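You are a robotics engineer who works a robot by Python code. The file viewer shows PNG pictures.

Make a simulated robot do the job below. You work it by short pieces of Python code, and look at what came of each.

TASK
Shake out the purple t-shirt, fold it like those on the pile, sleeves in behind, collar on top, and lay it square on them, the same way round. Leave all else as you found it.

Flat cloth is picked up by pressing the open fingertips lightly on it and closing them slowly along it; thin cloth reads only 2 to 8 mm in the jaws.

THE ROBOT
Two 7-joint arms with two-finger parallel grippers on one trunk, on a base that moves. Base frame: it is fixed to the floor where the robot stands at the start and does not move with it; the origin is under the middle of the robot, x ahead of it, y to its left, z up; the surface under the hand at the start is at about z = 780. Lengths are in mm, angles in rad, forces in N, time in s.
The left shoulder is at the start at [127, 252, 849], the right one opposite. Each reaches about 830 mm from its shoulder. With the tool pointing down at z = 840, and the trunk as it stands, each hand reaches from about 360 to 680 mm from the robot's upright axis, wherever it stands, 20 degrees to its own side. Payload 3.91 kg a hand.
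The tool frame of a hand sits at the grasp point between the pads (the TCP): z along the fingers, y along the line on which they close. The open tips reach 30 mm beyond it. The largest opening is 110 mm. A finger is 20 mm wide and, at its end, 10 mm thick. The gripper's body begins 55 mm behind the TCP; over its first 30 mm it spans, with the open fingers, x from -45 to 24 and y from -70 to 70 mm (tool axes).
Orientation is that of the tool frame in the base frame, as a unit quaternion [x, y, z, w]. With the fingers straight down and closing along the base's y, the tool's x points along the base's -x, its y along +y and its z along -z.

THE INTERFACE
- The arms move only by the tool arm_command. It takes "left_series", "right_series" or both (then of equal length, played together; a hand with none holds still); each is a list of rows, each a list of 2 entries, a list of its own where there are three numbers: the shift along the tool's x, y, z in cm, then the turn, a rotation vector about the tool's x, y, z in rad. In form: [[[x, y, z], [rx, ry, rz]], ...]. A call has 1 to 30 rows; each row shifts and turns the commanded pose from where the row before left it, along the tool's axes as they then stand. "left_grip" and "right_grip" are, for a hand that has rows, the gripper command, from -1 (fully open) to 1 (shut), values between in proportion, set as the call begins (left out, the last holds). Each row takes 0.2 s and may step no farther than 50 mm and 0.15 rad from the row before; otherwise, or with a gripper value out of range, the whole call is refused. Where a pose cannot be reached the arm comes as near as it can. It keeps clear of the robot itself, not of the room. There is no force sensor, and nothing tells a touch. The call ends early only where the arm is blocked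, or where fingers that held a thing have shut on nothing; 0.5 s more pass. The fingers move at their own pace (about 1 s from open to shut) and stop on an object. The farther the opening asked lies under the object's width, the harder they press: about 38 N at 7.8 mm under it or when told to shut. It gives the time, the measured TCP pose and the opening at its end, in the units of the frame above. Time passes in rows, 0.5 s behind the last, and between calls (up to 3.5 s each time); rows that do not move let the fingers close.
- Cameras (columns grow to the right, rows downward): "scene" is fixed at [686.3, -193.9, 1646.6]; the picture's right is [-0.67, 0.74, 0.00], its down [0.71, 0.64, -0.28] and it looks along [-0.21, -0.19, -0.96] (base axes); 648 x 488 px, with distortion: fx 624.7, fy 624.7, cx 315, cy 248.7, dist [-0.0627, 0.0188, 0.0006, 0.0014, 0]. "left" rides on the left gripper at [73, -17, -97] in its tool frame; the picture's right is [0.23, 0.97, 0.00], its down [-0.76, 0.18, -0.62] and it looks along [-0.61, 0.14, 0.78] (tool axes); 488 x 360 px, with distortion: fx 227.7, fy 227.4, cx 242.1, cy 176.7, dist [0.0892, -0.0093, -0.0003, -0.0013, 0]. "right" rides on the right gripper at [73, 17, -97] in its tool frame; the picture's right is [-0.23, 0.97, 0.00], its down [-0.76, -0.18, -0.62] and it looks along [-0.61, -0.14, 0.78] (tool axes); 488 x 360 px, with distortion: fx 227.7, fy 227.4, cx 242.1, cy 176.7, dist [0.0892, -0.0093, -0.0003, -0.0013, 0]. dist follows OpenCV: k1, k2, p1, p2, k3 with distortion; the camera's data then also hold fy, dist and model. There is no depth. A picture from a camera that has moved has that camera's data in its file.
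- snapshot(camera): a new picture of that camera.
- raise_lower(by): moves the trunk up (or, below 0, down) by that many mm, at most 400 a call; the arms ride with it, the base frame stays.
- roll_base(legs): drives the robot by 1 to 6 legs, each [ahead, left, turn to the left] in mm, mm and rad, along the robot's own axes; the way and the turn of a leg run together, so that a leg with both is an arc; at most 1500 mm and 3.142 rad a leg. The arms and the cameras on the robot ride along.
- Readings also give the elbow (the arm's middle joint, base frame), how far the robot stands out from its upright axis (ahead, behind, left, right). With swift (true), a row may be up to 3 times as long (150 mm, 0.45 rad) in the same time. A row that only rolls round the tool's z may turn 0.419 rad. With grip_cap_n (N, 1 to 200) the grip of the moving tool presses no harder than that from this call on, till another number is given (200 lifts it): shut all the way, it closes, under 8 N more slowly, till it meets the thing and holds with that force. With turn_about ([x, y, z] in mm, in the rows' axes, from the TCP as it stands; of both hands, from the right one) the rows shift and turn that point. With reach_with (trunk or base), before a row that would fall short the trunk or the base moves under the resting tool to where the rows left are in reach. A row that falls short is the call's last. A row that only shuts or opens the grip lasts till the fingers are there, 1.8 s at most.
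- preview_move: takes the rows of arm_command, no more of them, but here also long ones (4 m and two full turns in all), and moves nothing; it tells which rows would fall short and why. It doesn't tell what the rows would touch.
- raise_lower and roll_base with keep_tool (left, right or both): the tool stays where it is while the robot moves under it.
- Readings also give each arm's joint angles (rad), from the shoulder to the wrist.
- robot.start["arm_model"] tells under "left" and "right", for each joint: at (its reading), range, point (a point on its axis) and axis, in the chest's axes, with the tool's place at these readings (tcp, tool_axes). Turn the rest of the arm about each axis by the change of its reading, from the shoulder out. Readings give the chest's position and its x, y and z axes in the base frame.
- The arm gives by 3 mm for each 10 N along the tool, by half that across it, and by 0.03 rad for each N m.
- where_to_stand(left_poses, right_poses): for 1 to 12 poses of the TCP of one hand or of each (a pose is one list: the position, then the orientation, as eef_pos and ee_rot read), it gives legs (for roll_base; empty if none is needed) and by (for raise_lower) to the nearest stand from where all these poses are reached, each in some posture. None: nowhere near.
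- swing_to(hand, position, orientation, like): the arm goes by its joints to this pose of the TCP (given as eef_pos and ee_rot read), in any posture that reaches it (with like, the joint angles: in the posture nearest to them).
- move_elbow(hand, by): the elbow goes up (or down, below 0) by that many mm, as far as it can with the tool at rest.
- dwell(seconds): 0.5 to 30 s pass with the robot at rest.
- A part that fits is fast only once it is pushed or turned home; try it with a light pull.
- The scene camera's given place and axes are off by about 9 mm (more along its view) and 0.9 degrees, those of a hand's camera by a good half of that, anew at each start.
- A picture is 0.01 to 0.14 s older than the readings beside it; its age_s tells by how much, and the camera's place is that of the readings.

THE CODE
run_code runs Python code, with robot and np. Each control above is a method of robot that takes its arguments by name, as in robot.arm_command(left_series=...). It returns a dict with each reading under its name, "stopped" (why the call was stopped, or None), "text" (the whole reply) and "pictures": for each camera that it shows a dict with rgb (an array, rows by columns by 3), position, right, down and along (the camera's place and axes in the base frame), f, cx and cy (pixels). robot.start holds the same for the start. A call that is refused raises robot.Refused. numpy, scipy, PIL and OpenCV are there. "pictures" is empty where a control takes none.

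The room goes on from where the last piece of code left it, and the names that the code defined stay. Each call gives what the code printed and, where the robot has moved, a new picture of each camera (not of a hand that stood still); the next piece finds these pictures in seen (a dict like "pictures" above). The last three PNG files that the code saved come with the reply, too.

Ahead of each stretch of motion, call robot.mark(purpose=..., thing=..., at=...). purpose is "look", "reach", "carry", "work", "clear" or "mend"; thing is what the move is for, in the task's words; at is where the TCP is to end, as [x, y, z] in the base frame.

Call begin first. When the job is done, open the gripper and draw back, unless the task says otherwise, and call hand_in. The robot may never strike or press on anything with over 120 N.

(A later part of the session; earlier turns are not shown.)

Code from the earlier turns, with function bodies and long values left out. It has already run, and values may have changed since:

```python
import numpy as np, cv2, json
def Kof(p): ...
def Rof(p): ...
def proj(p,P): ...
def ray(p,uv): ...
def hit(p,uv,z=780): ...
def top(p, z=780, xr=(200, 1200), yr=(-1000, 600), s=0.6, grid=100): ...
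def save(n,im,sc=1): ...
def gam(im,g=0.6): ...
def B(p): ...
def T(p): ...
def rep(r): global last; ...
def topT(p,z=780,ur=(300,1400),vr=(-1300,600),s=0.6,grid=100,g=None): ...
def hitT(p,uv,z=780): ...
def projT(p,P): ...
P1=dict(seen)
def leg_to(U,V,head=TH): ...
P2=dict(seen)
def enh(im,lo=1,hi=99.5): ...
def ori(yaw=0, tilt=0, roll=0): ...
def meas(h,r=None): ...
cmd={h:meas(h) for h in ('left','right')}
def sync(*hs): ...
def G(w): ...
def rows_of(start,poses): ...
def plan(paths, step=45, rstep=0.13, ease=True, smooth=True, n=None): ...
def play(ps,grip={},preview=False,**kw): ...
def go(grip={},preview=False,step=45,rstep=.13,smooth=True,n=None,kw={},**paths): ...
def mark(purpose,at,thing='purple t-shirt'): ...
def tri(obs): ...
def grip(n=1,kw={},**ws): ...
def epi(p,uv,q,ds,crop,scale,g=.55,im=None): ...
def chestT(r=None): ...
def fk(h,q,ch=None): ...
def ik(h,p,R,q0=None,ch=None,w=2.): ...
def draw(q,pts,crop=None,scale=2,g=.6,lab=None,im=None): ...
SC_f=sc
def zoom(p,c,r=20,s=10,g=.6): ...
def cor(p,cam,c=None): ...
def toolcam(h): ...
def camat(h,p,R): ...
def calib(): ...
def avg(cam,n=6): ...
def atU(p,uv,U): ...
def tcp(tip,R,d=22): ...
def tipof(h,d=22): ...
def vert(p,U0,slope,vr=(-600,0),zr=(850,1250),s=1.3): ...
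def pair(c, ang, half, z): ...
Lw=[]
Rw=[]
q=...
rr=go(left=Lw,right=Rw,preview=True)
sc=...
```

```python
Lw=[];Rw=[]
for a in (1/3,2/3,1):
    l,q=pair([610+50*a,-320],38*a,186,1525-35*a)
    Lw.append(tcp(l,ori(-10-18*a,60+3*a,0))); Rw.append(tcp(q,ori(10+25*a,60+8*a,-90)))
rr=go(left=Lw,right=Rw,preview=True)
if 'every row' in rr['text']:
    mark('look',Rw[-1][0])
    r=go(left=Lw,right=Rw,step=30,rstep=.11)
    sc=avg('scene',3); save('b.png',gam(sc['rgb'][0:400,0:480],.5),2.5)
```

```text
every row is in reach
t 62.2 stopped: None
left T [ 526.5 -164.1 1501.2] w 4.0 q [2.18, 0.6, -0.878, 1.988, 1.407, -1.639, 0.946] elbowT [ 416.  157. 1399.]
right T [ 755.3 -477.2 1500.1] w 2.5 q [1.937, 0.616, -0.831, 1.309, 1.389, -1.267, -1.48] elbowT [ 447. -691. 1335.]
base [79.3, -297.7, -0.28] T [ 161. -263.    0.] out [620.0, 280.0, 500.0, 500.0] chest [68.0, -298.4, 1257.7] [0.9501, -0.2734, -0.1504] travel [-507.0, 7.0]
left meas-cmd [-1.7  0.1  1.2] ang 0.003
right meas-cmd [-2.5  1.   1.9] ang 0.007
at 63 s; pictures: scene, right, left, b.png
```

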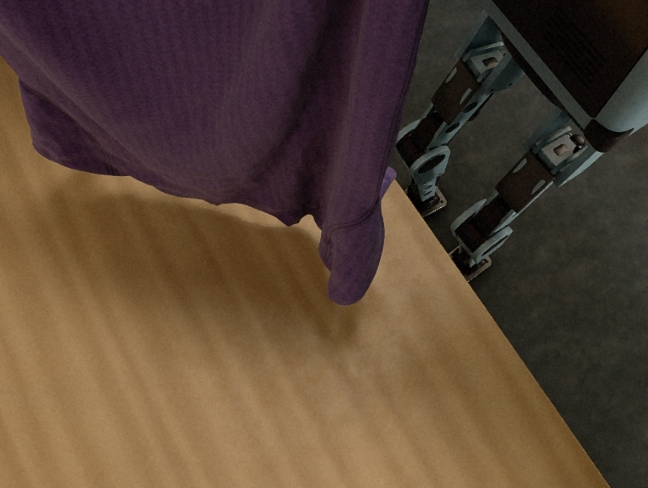

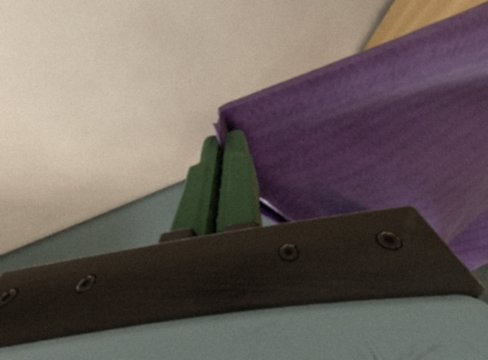

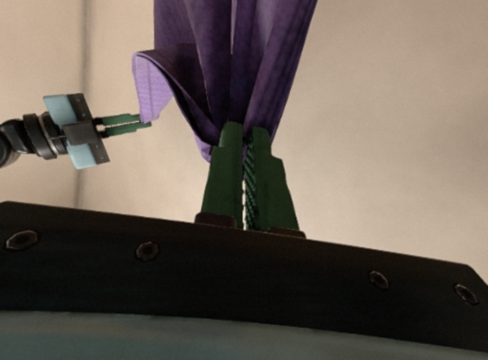

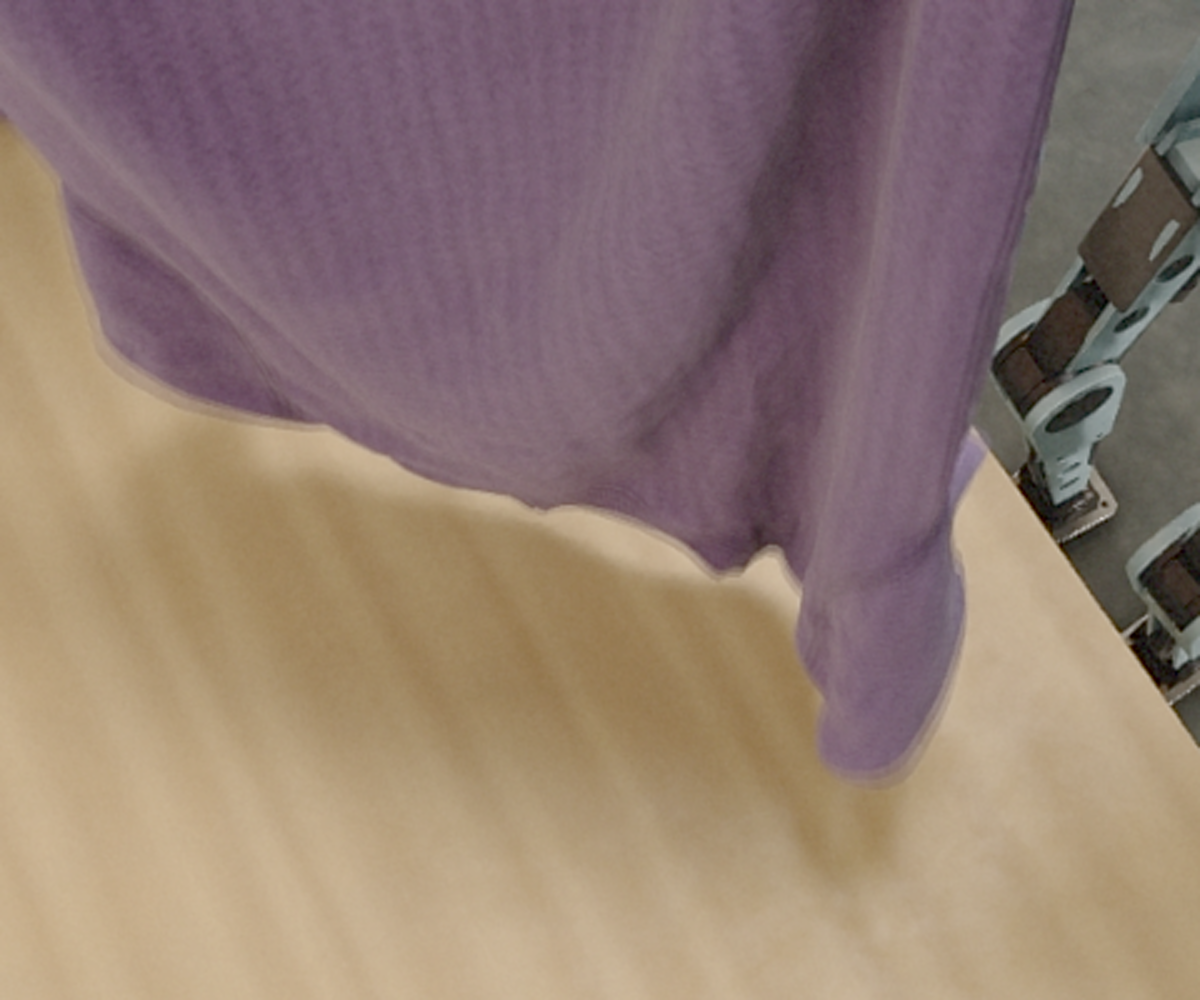

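```python
sc=avg('scene',10); L=avg('left',4)
def plane(p,o,e1,e2,r1,r2,s=1.5):
    a=r1[0]+(np.arange(int((r1[1]-r1[0])*s))+.5)/s; b=r2[0]+(np.arange(int((r2[1]-r2[0])*s))+.5)/s
    Bb,Aa=np.meshgrid(b,a,indexing='ij'); uv=projT(p,np.asarray(o)+Aa[...,None]*np.asarray(e1)+Bb[...,None]*np.asarray(e2)).astype(np.float32)
    return cv2.remap(p['rgb'],uv[...,0],uv[...,1],cv2.INTER_CUBIC)
tl,tr=tipof('left',30),tipof('right',30); e=(tr-tl)/np.linalg.norm(tr-tl); n=np.array([-e[1],e[0],0])
save('a.png',enh(plane(sc,(tl+tr)/2+n*25,e,[0,0,-1],(-300,300),(300,850)),1,99))
save('b.png',enh(sc['rgb'][110:260,100:350],1,99),5)
save('c.png',gam(L['rgb'][0:200,60:340],.6),4)
```

```text
at 65 s; pictures: a.png, b.png, c.png
```

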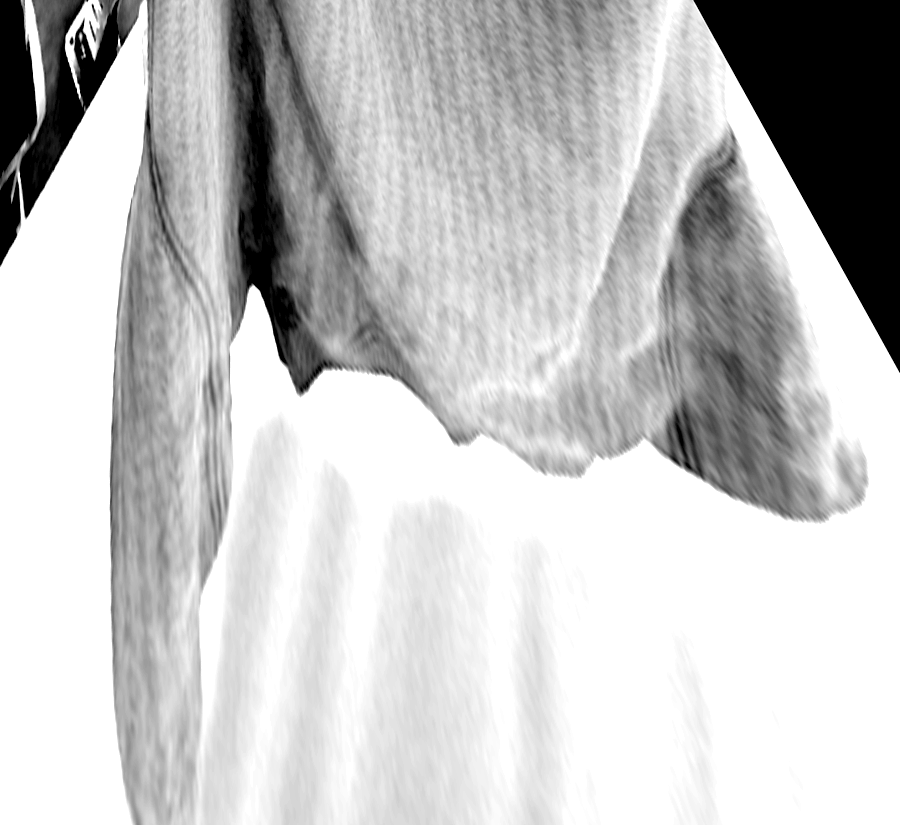

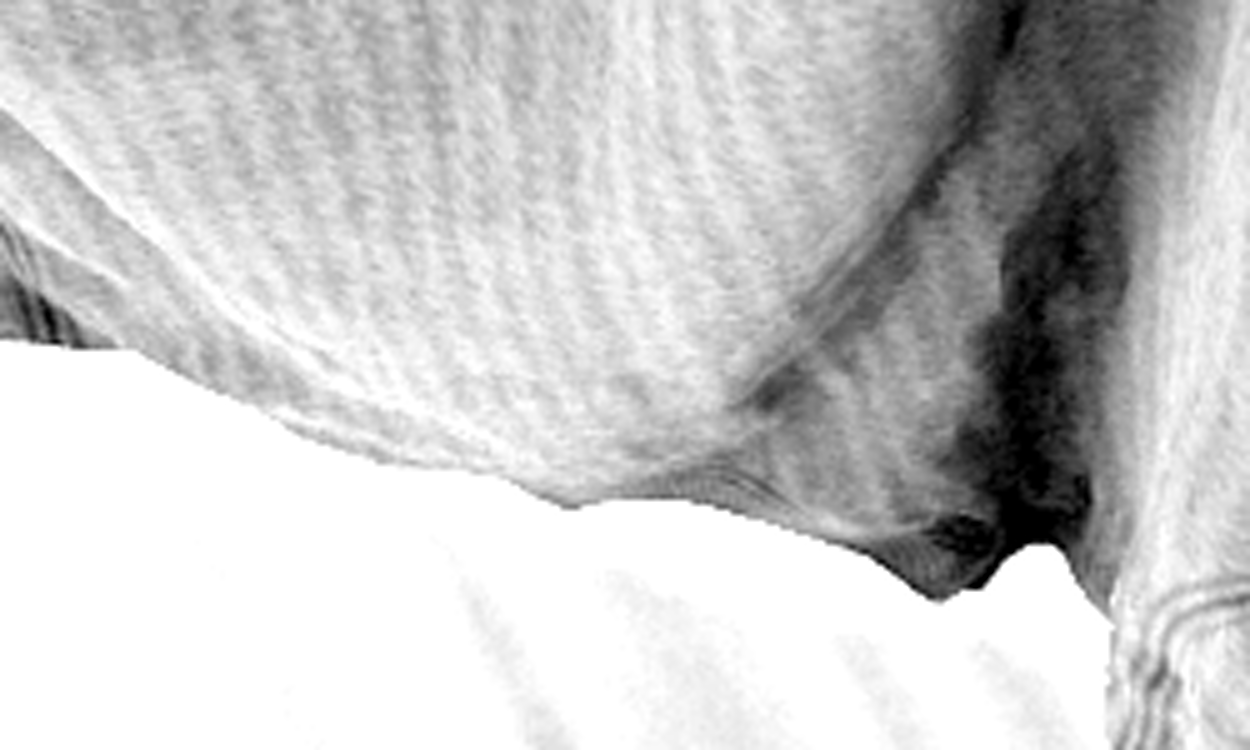

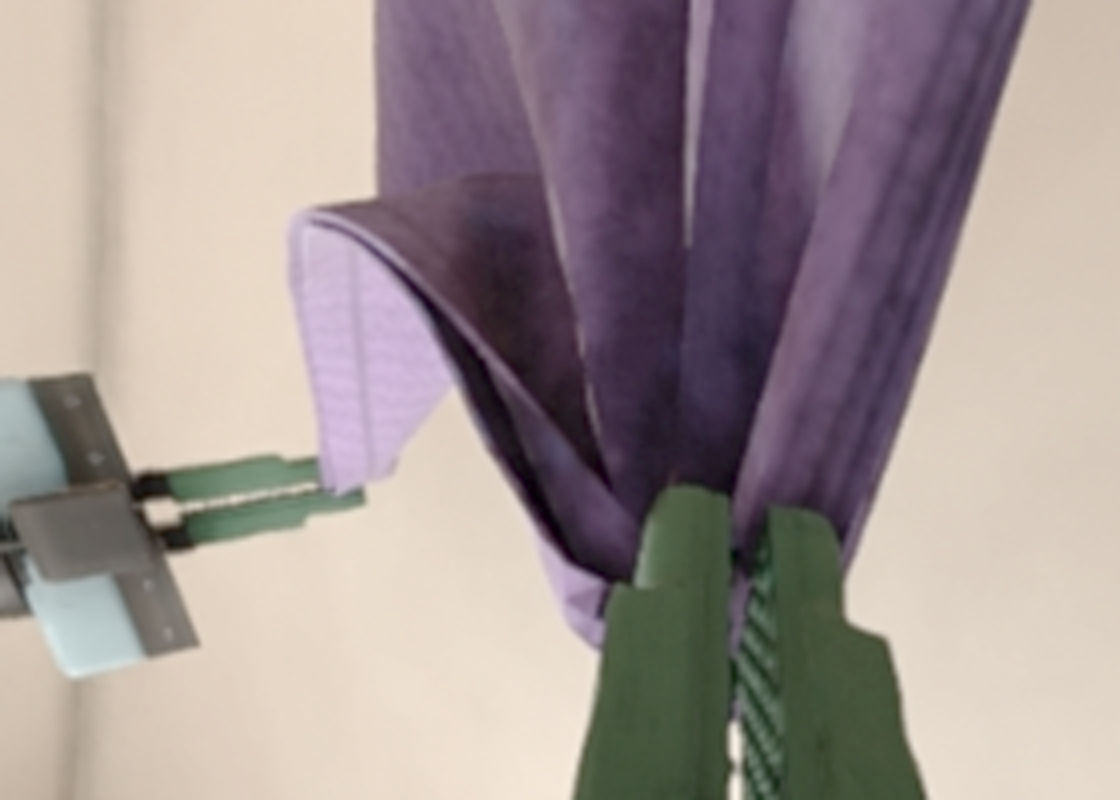

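```python
c=T(L['position']); d=T(ray(L,(135,53))[0]); mid=(tl+tr)/2
s=((mid-c)@e)/(d@e); X=c+d*s; print(X,mid,np.linalg.norm(X-tl)+np.linalg.norm(X-tr))
l,q=pair([660,-320],38,203,1490)
mark('work',q)
r=go(left=[tcp(l,cmd['left'][1])],right=[tcp(q,cmd['right'][1])],n=3)
sc=avg('scene',4); sc=avg('scene',6); L=avg('left',2)
tl,tr=tipof('left',30),tipof('right',30)
save('a.png',enh(plane(sc,(tl+tr)/2+n*25,e,[0,0,-1],(-300,300),(300,850)),1,99))
save('b.png',enh(sc['rgb'][110:260,100:350],1,99),5)
```

```text
[ 628.5717961  -349.82173074 1425.70376335] [ 666.18486646 -319.54596566 1486.68561163] 397.60139575846824
t 66.2 stopped: None
left T [ 516.2 -150.5 1500.4] w 4.0 q [2.178, 0.637, -0.85, 2.021, 1.44, -1.653, 0.946] elbowT [ 409.  167. 1396.]
right T [ 765.9 -491.2 1500.9] w 2.5 q [1.939, 0.611, -0.82, 1.248, 1.403, -1.265, -1.541] elbowT [ 447. -689. 1336.]
base [79.3, -297.7, -0.28] T [ 161. -263.    0.] out [630.0, 280.0, 510.0, 500.0] chest [68.0, -298.4, 1257.7] [0.9501, -0.2734, -0.1504] travel [-507.0, 7.0]
left meas-cmd [-1.5  0.3  0.4] ang 0.005
right meas-cmd [-2.3  0.5  2.7] ang 0.007
at 68 s; pictures: scene, right, left, a.png, b.png
```

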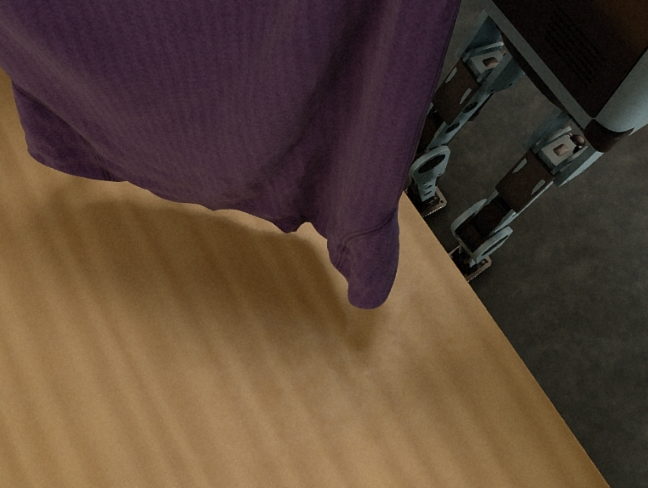

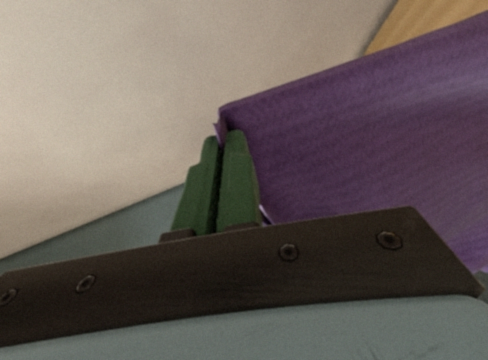

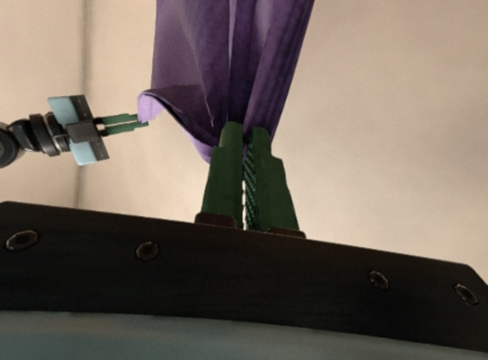

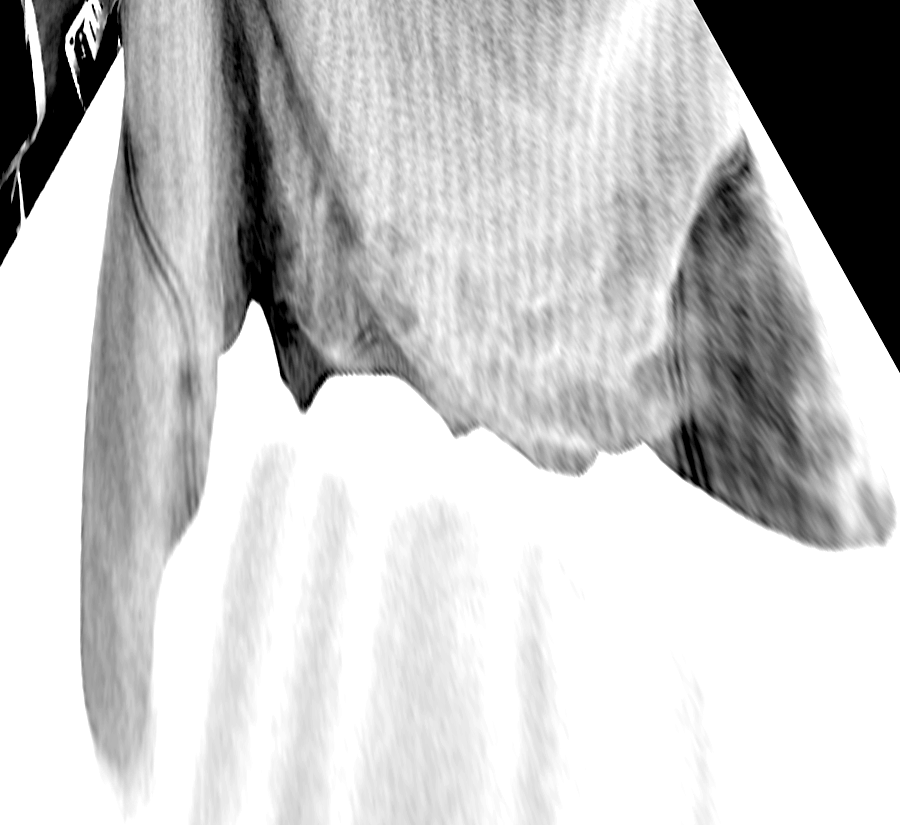

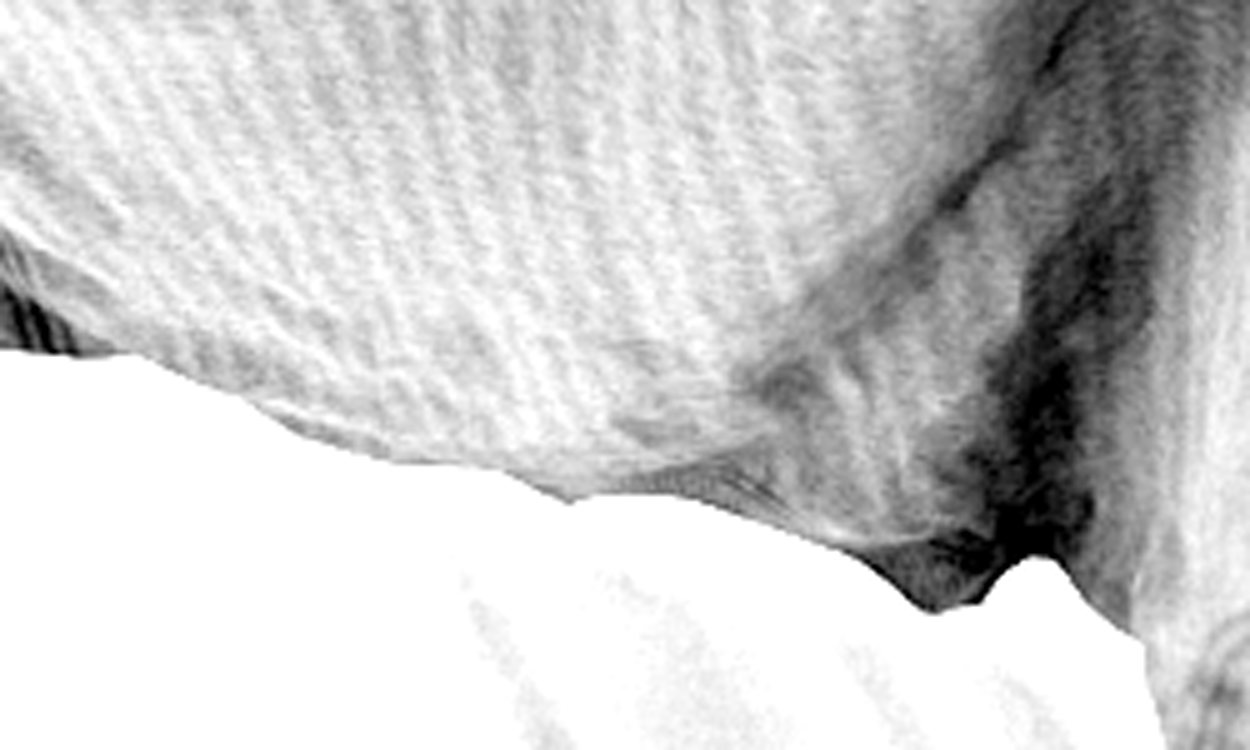

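```python
save('a.png',draw(sc,[],(380,0,648,300),3.5,.45))
save('b.png',draw(P2['scene'],[],(380,0,648,300),3.5,.45))
def atV(p,uv,V):
    d=T(ray(p,uv)[0]); c=T(p['position']); return np.round(c+d*(V-c[1])/d[1],1)
for V in (-160,-140,-120): print('chest corner',atV(sc,(598,150),V),'knee',atV(sc,(455,228),V),'hip',atV(sc,(560,135),V))
print('knee R',[atV(sc,(396,140),V) for V in (-350,-370,-390)])
print(tri([(cor(P1['right'],'right'),(62.5,168)),(cor(P2['right'],'right'),(213,163.5))]))
```

```text
chest corner [  25.2 -160.   634.2] knee [ 357.4 -160.   695.2] hip [ 241.3 -160.   907.2]
chest corner [ 110.5 -140.   759.8] knee [ 401.8 -140.   813.3] hip [ 300.  -140.   999.1]
chest corner [ 195.9 -120.   885.4] knee [ 446.2 -120.   931.4] hip [ 358.7 -120.  1091.1]
knee R [array([ 344.5, -350. ,  670.4]), array([ 323.3, -370. ,  614.6]), array([ 302.2, -390. ,  558.8])]
(array([ 847.68495203, -779.32703756,  833.62342584]), [array([-0.1, -0.4]), array([0.1, 0.3])])
at 68 s; pictures: a.png, b.png
```

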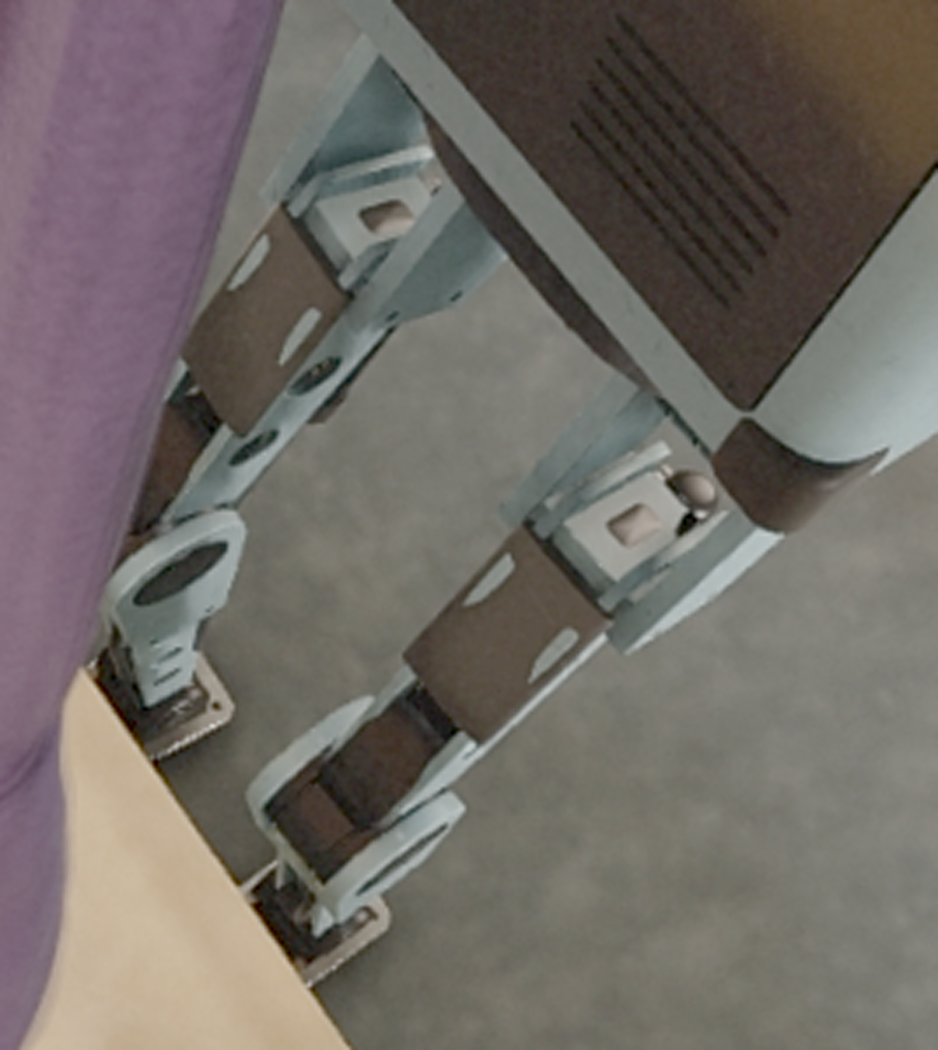

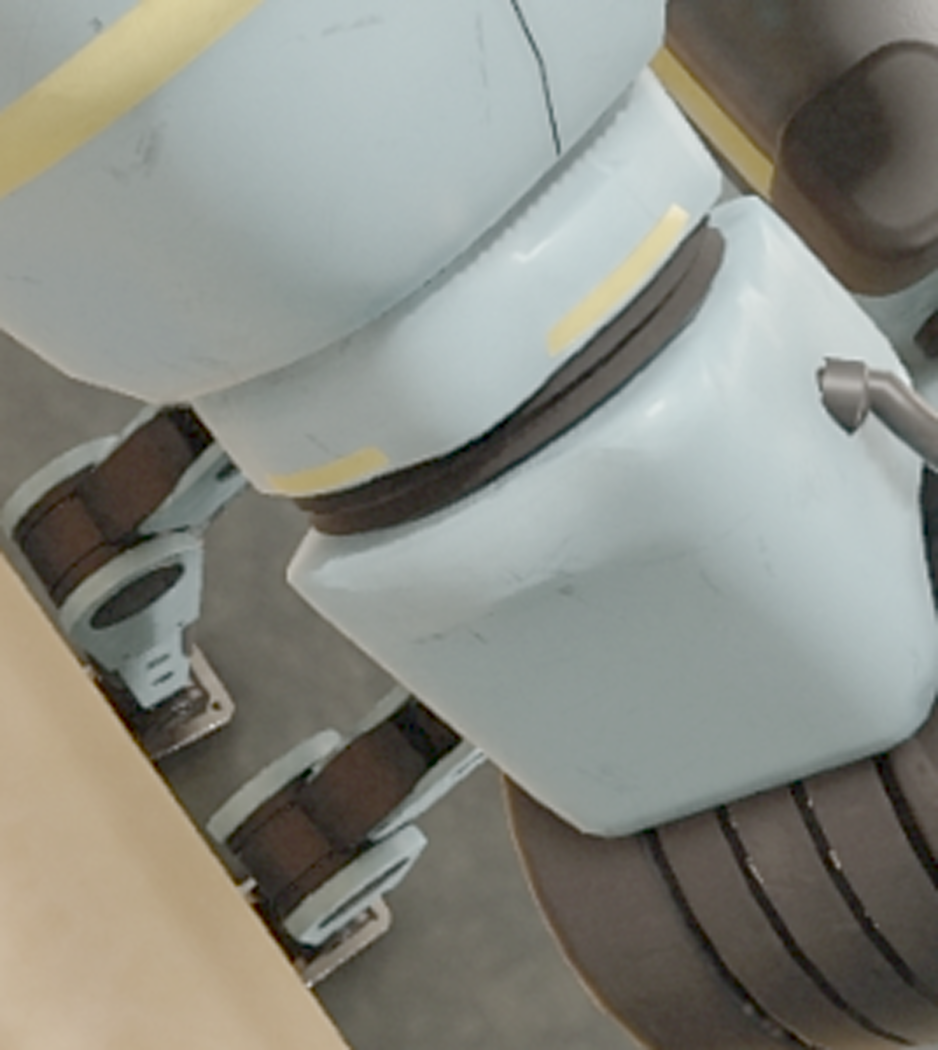

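```python
def sym(p,a,b,Vc=-263):
    best=None
    for z in range(100,1300,5):
        A,Bq=hitT(p,a,z),hitT(p,b,z); e=abs((A[1]+Bq[1])/2-Vc)
        if best is None or e<best[0]: best=(e,np.round(A),np.round(Bq))
    return best[1:]
print('knee',sym(sc,(463,238),(403,146))); print('thigh',sym(sc,(525,180),(458,92))); print('hip',sym(sc,(560,150),(490,62)))
print('knee at +300',sym(cor(P2['scene'],'scene'),(451,245),(390,158)))
```

```text
knee (array([ 309., -158.,  570.]), array([ 302., -369.,  570.]))
thigh (array([ 216., -167.,  710.]), array([ 218., -358.,  710.]))
hip (array([ 167., -170.,  765.]), array([ 169., -357.,  765.]))
knee at +300 (array([ 330., -160.,  555.]), array([ 332., -365.,  555.]))
at 68 s; pictures: none, as the robot has not moved
```

```python
Lw=[];Rw=[]
for a in (.25,.5,.75,1):
    l,q=pair([660+265*a,-320+45*a],38*(1-a),203,1490)
    Lw.append(tcp(l,ori(-28+20*a,63+17*a,0))); Rw.append(tcp(q,ori(35-27*a,68+12*a,-90)))
rr=go(left=Lw,right=Rw,preview=True)
if 'every row' in rr['text']:
    mark('work',Rw[-1][0]+[130,0,0])
    r=go(left=Lw,right=Rw,step=40,rstep=.11)
    if not r['stopped']:
        r=robot.roll_base(legs=[leg_to(292,-268)]); rep(r); sync()
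```

```text
every row is in reach
t 70.7 stopped: None
left T [ 901.9  -68.2 1494.7] w 4.0 q [1.995, 0.279, -1.042, 0.792, 0.848, -0.855, 0.391] elbowT [ 478.   55. 1358.]
right T [ 901.4 -480.2 1497.8] w 2.5 q [1.983, 0.332, -1.016, 0.831, 0.846, -0.867, -1.197] elbowT [ 480. -600. 1353.]
base [79.3, -297.7, -0.28] T [ 161. -263.    0.] out [780.0, 280.0, 400.0, 410.0] chest [68.1, -298.5, 1257.8] [0.9501, -0.2734, -0.1503] travel [-507.0, 7.0]
left meas-cmd [-1.6  0.7  0.9] ang 0.002
right meas-cmd [-2.2  0.9  4. ] ang 0.009
t 72.6 stopped: None
left T [1036.2  -78.3 1496.4] w 4.0 q [1.997, 0.279, -1.042, 0.791, 0.85, -0.855, 0.389] elbowT [ 614.   47. 1358.]
right T [1032.7 -489.9 1498.7] w 2.5 q [1.983, 0.333, -1.018, 0.836, 0.845, -0.869, -1.199] elbowT [ 612. -608. 1353.]
base [208.6, -341.5, -0.287] T [ 297. -268.    0.] out [780.0, 280.0, 400.0, 410.0] chest [194.7, -340.7, 1257.6] [0.9482, -0.2804, -0.1495] travel [-508.0, 6.0]
at 73 s; pictures: scene, right, left
```

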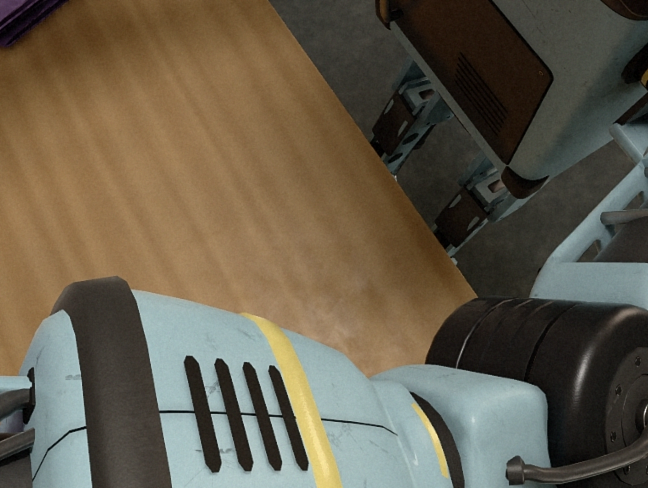

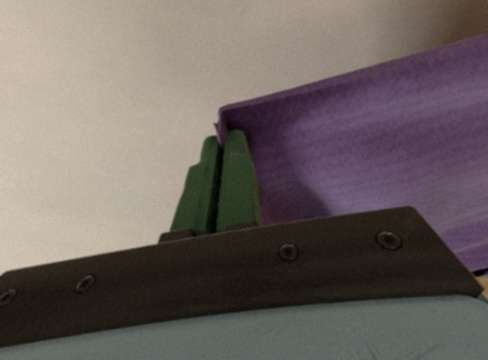

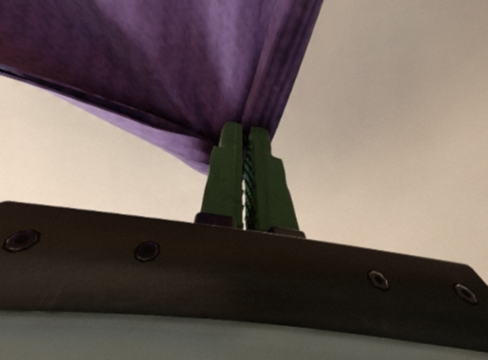

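```python
Lw=[];Rw=[]
for U,z,t in ((1072,1468,80),(1050,1420,78),(960,1330,70),(870,1240,62),(785,1160,55)):
    l,q=pair([U,-280],0,204,z)
    Lw.append(tcp(l,ori(-8,t,0))); Rw.append(tcp(q,ori(8,t,-90)))
rr=go(left=Lw,right=Rw,preview=True)
if 'every row' in rr['text']:
    mark('work',Rw[-1][0])
    r=go(left=Lw,right=Rw,step=35,rstep=.11)
```

```text
every row is in reach
t 79.7 stopped: None
left T [ 766.9  -73.7 1172.6] w 4.0 q [1.429, 0.935, -1.15, 2.32, 0.684, -1.426, 1.155] elbowT [ 517.  233. 1204.]
right T [ 767.3 -486.9 1171.5] w 2.5 q [1.386, 0.984, -1.1, 2.323, 0.698, -1.4, -0.457] elbowT [ 503. -786. 1200.]
base [208.8, -341.6, -0.287] T [ 297. -268.    0.] out [500.0, 280.0, 580.0, 580.0] chest [195.1, -340.9, 1258.0] [0.9484, -0.2805, -0.1477] travel [-508.0, 6.0]
left meas-cmd [-0.2 -0.2 -0. ] ang 0.006
right meas-cmd [ 0.1 -0.4 -1.1] ang 0.003
at 80 s; pictures: scene, right, left
```

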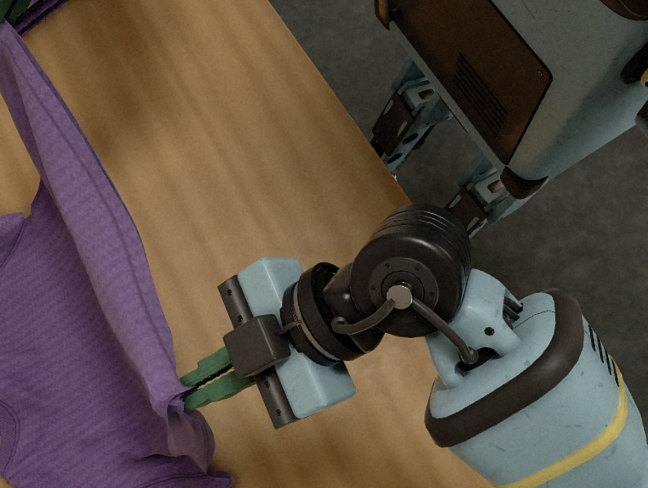

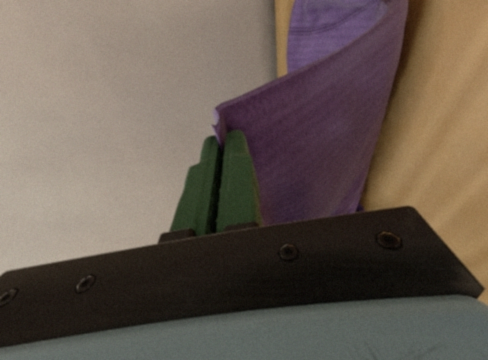

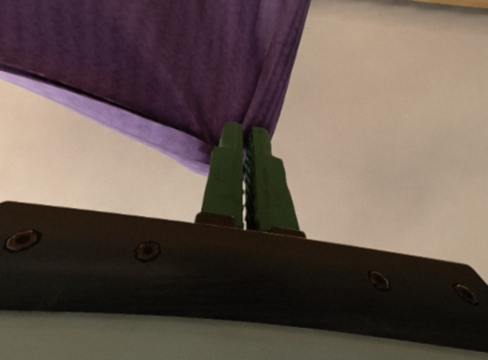

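```python
sc=avg('scene',6); Rr=avg('right',3)
save('a.png',topT(sc,z=785,ur=(700,1200),vr=(-650,100),s=1.5,g=.55))
save('b.png',enh(sc['rgb'][340:488,0:120],1,99),6)
save('c.png',topT(Rr,z=785,ur=(700,1250),vr=(-750,0),s=1.2,g=.55))
```

```text
at 81 s; pictures: a.png, b.png, c.png
```

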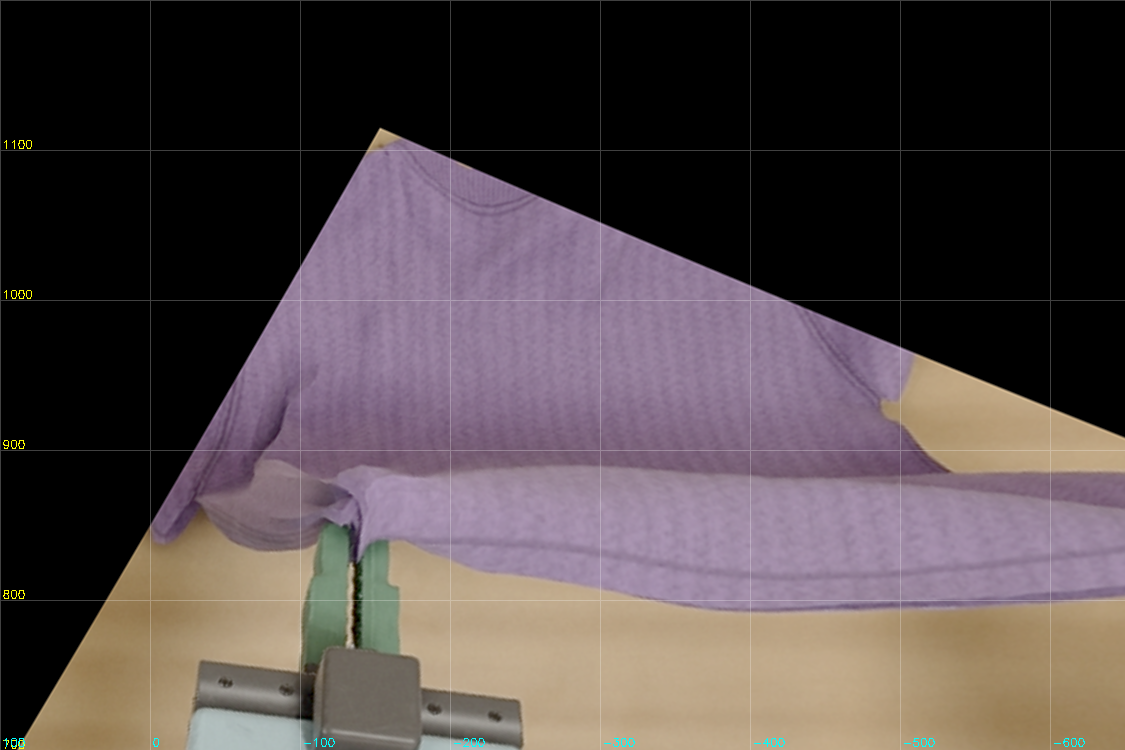

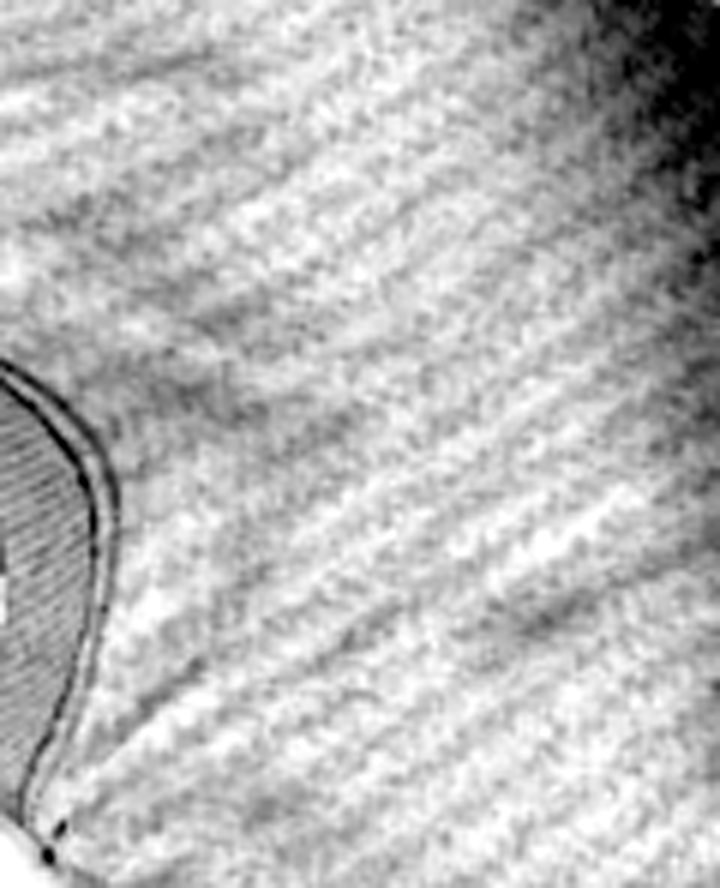

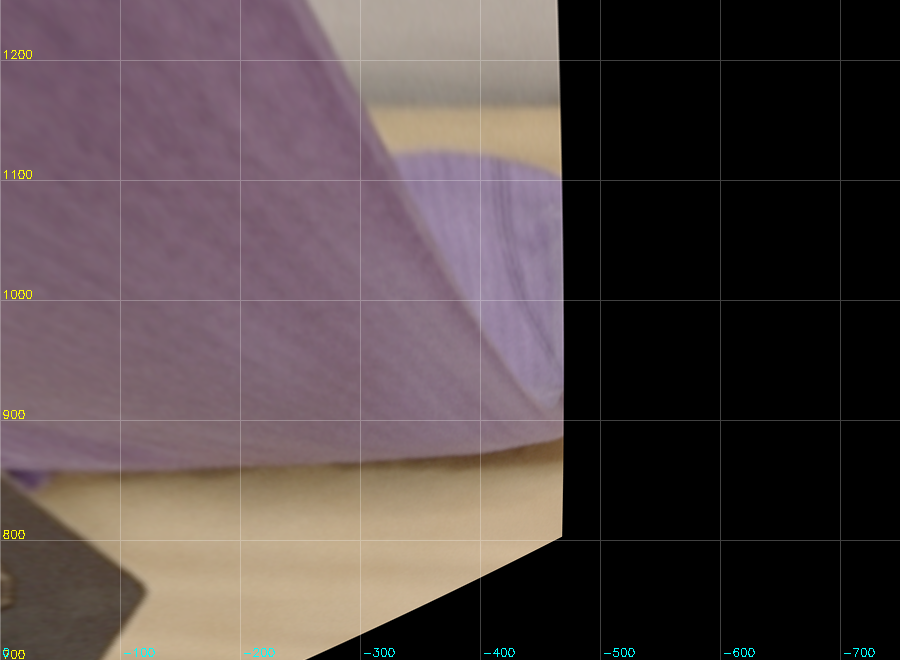

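```python
mark('work',[420,-460,815])
r=robot.roll_base(legs=[leg_to(30,-260)],keep_tool='both'); rep(r); sync()
print(tipof('left'),tipof('right'))
Lw=[];Rw=[]
for U,V,z,t in ((700,-274,1075,52),(600,-266,975,48),(500,-258,875,44),(450,-256,845,42)):
    l,q=pair([U,V],0,205,z)
    Lw.append(tcp(l,ori(-8,t,0))); Rw.append(tcp(q,ori(8,t,-90)))
rr=go(left=Lw,right=Rw,preview=True)
if 'every row' in rr['text'] and not r['stopped']:
    r=go(left=Lw,right=Rw,step=35,rstep=.11)
    sc=avg('scene',3); save('a.png',topT(sc,z=785,ur=(330,1150),vr=(-750,200),s=1.2,g=.6))
```

```text
t 87.2 stopped: None
left T [ 770.2  -76.2 1172. ] w 4.0 q [1.576, 0.414, -1.173, 1.087, 0.815, -0.955, 0.569] elbowT [ 354.   97. 1220.]
right T [ 768.3 -489.2 1171.9] w 2.5 q [1.555, 0.475, -1.138, 1.103, 0.84, -0.939, -1.058] elbowT [ 343. -643. 1215.]
base [-46.6, -264.6, -0.29] T [  30. -267.    0.] out [770.0, 280.0, 440.0, 460.0] chest [-56.5, -257.0, 1257.6] [0.9466, -0.2848, -0.1513] travel [-508.0, 7.0]
[ 787.98763294  -78.751336   1159.36710583] [ 786.19811672 -486.85351751 1159.34568209]
every row is in reach
t 90.8 stopped: None
left T [433.6 -49.  862.1] w 4.0 q [0.806, 0.934, -1.372, 2.114, 0.105, -1.093, 1.311] elbowT [ 181.  239. 1081.]
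right T [ 434.3 -463.1  861.3] w 2.5 q [0.775, 0.881, -1.333, 2.1, 0.096, -1.124, -0.29] elbowT [ 178. -753. 1067.]
base [-46.7, -264.6, -0.29] T [  30. -267.    0.] out [440.0, 280.0, 570.0, 560.0] chest [-56.4, -257.0, 1257.1] [0.9462, -0.2847, -0.1537] travel [-508.0, 7.0]
left meas-cmd [-1.9 -0.   0.8] ang 0.002
right meas-cmd [-1.1 -0.1 -0. ] ang 0.005
at 91 s; pictures: scene, right, left, a.png
```

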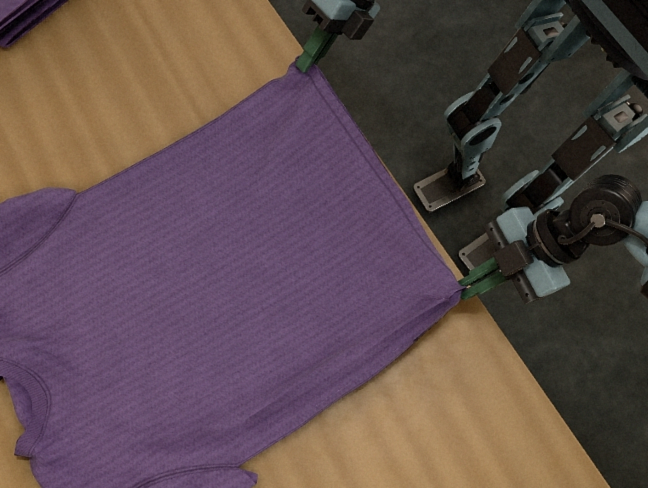

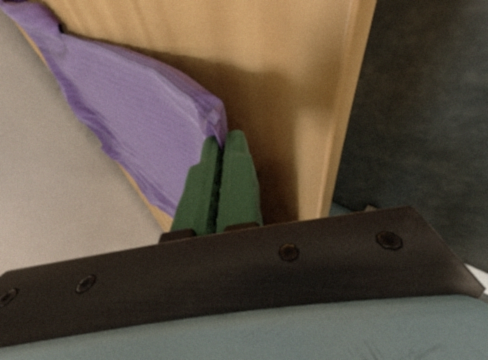

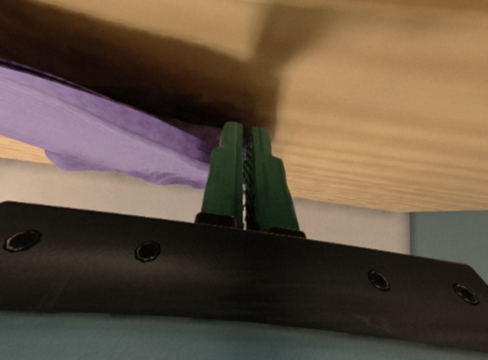

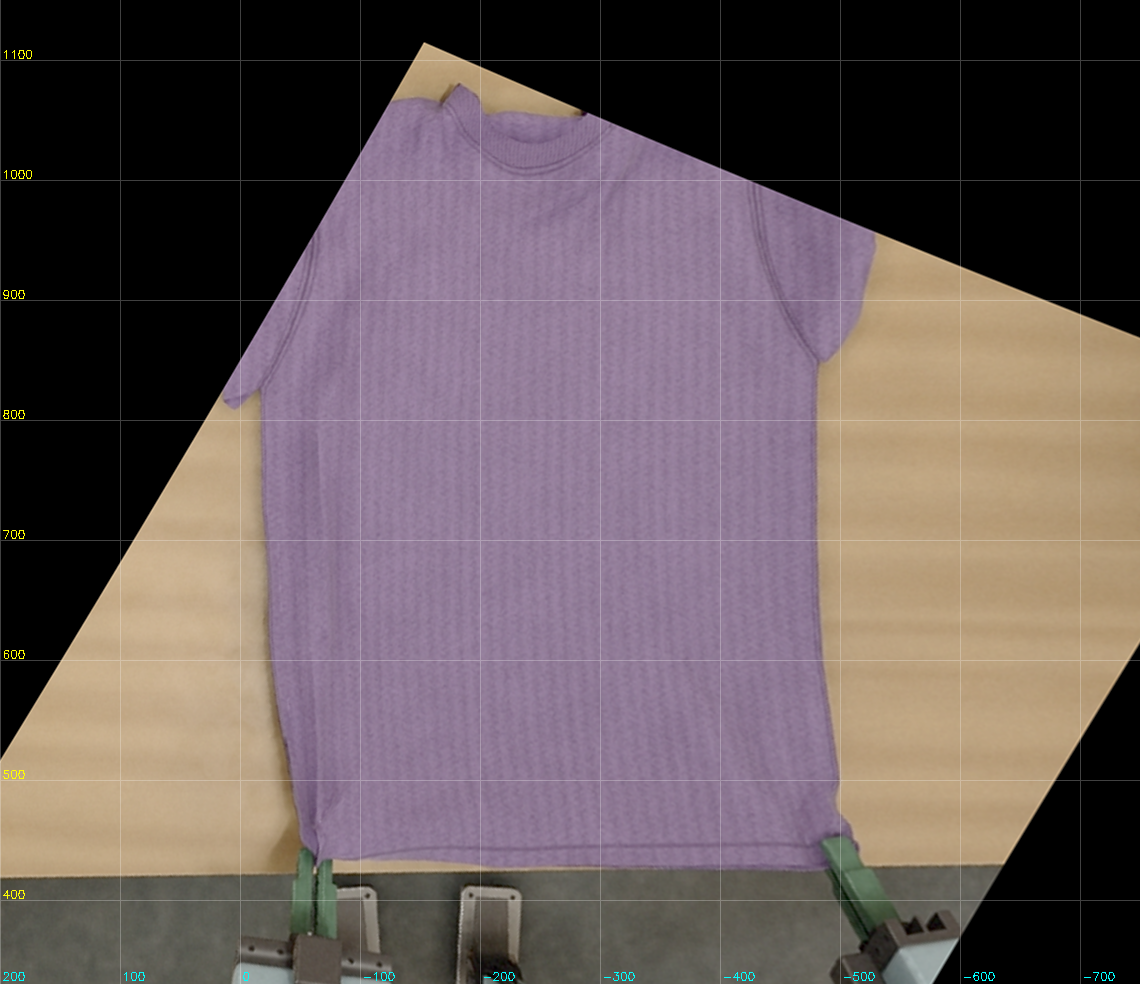

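```python
sc=avg('scene',12)
t=topT(sc,z=785,ur=(950,1120),vr=(-340,-100),s=4.5,grid=0); save('a.png',enh(t,.5,99.5)); 
save('b.png',gam(sc['rgb'][340:488,0:110],.5),7)
pl=cor(P2['right'],'right'); save('c.png',enh(topT(pl,z=833,ur=(480,720),vr=(-1150,-830),s=3.5,grid=0),3,99))
```

```text
at 91 s; pictures: a.png, b.png, c.png
```

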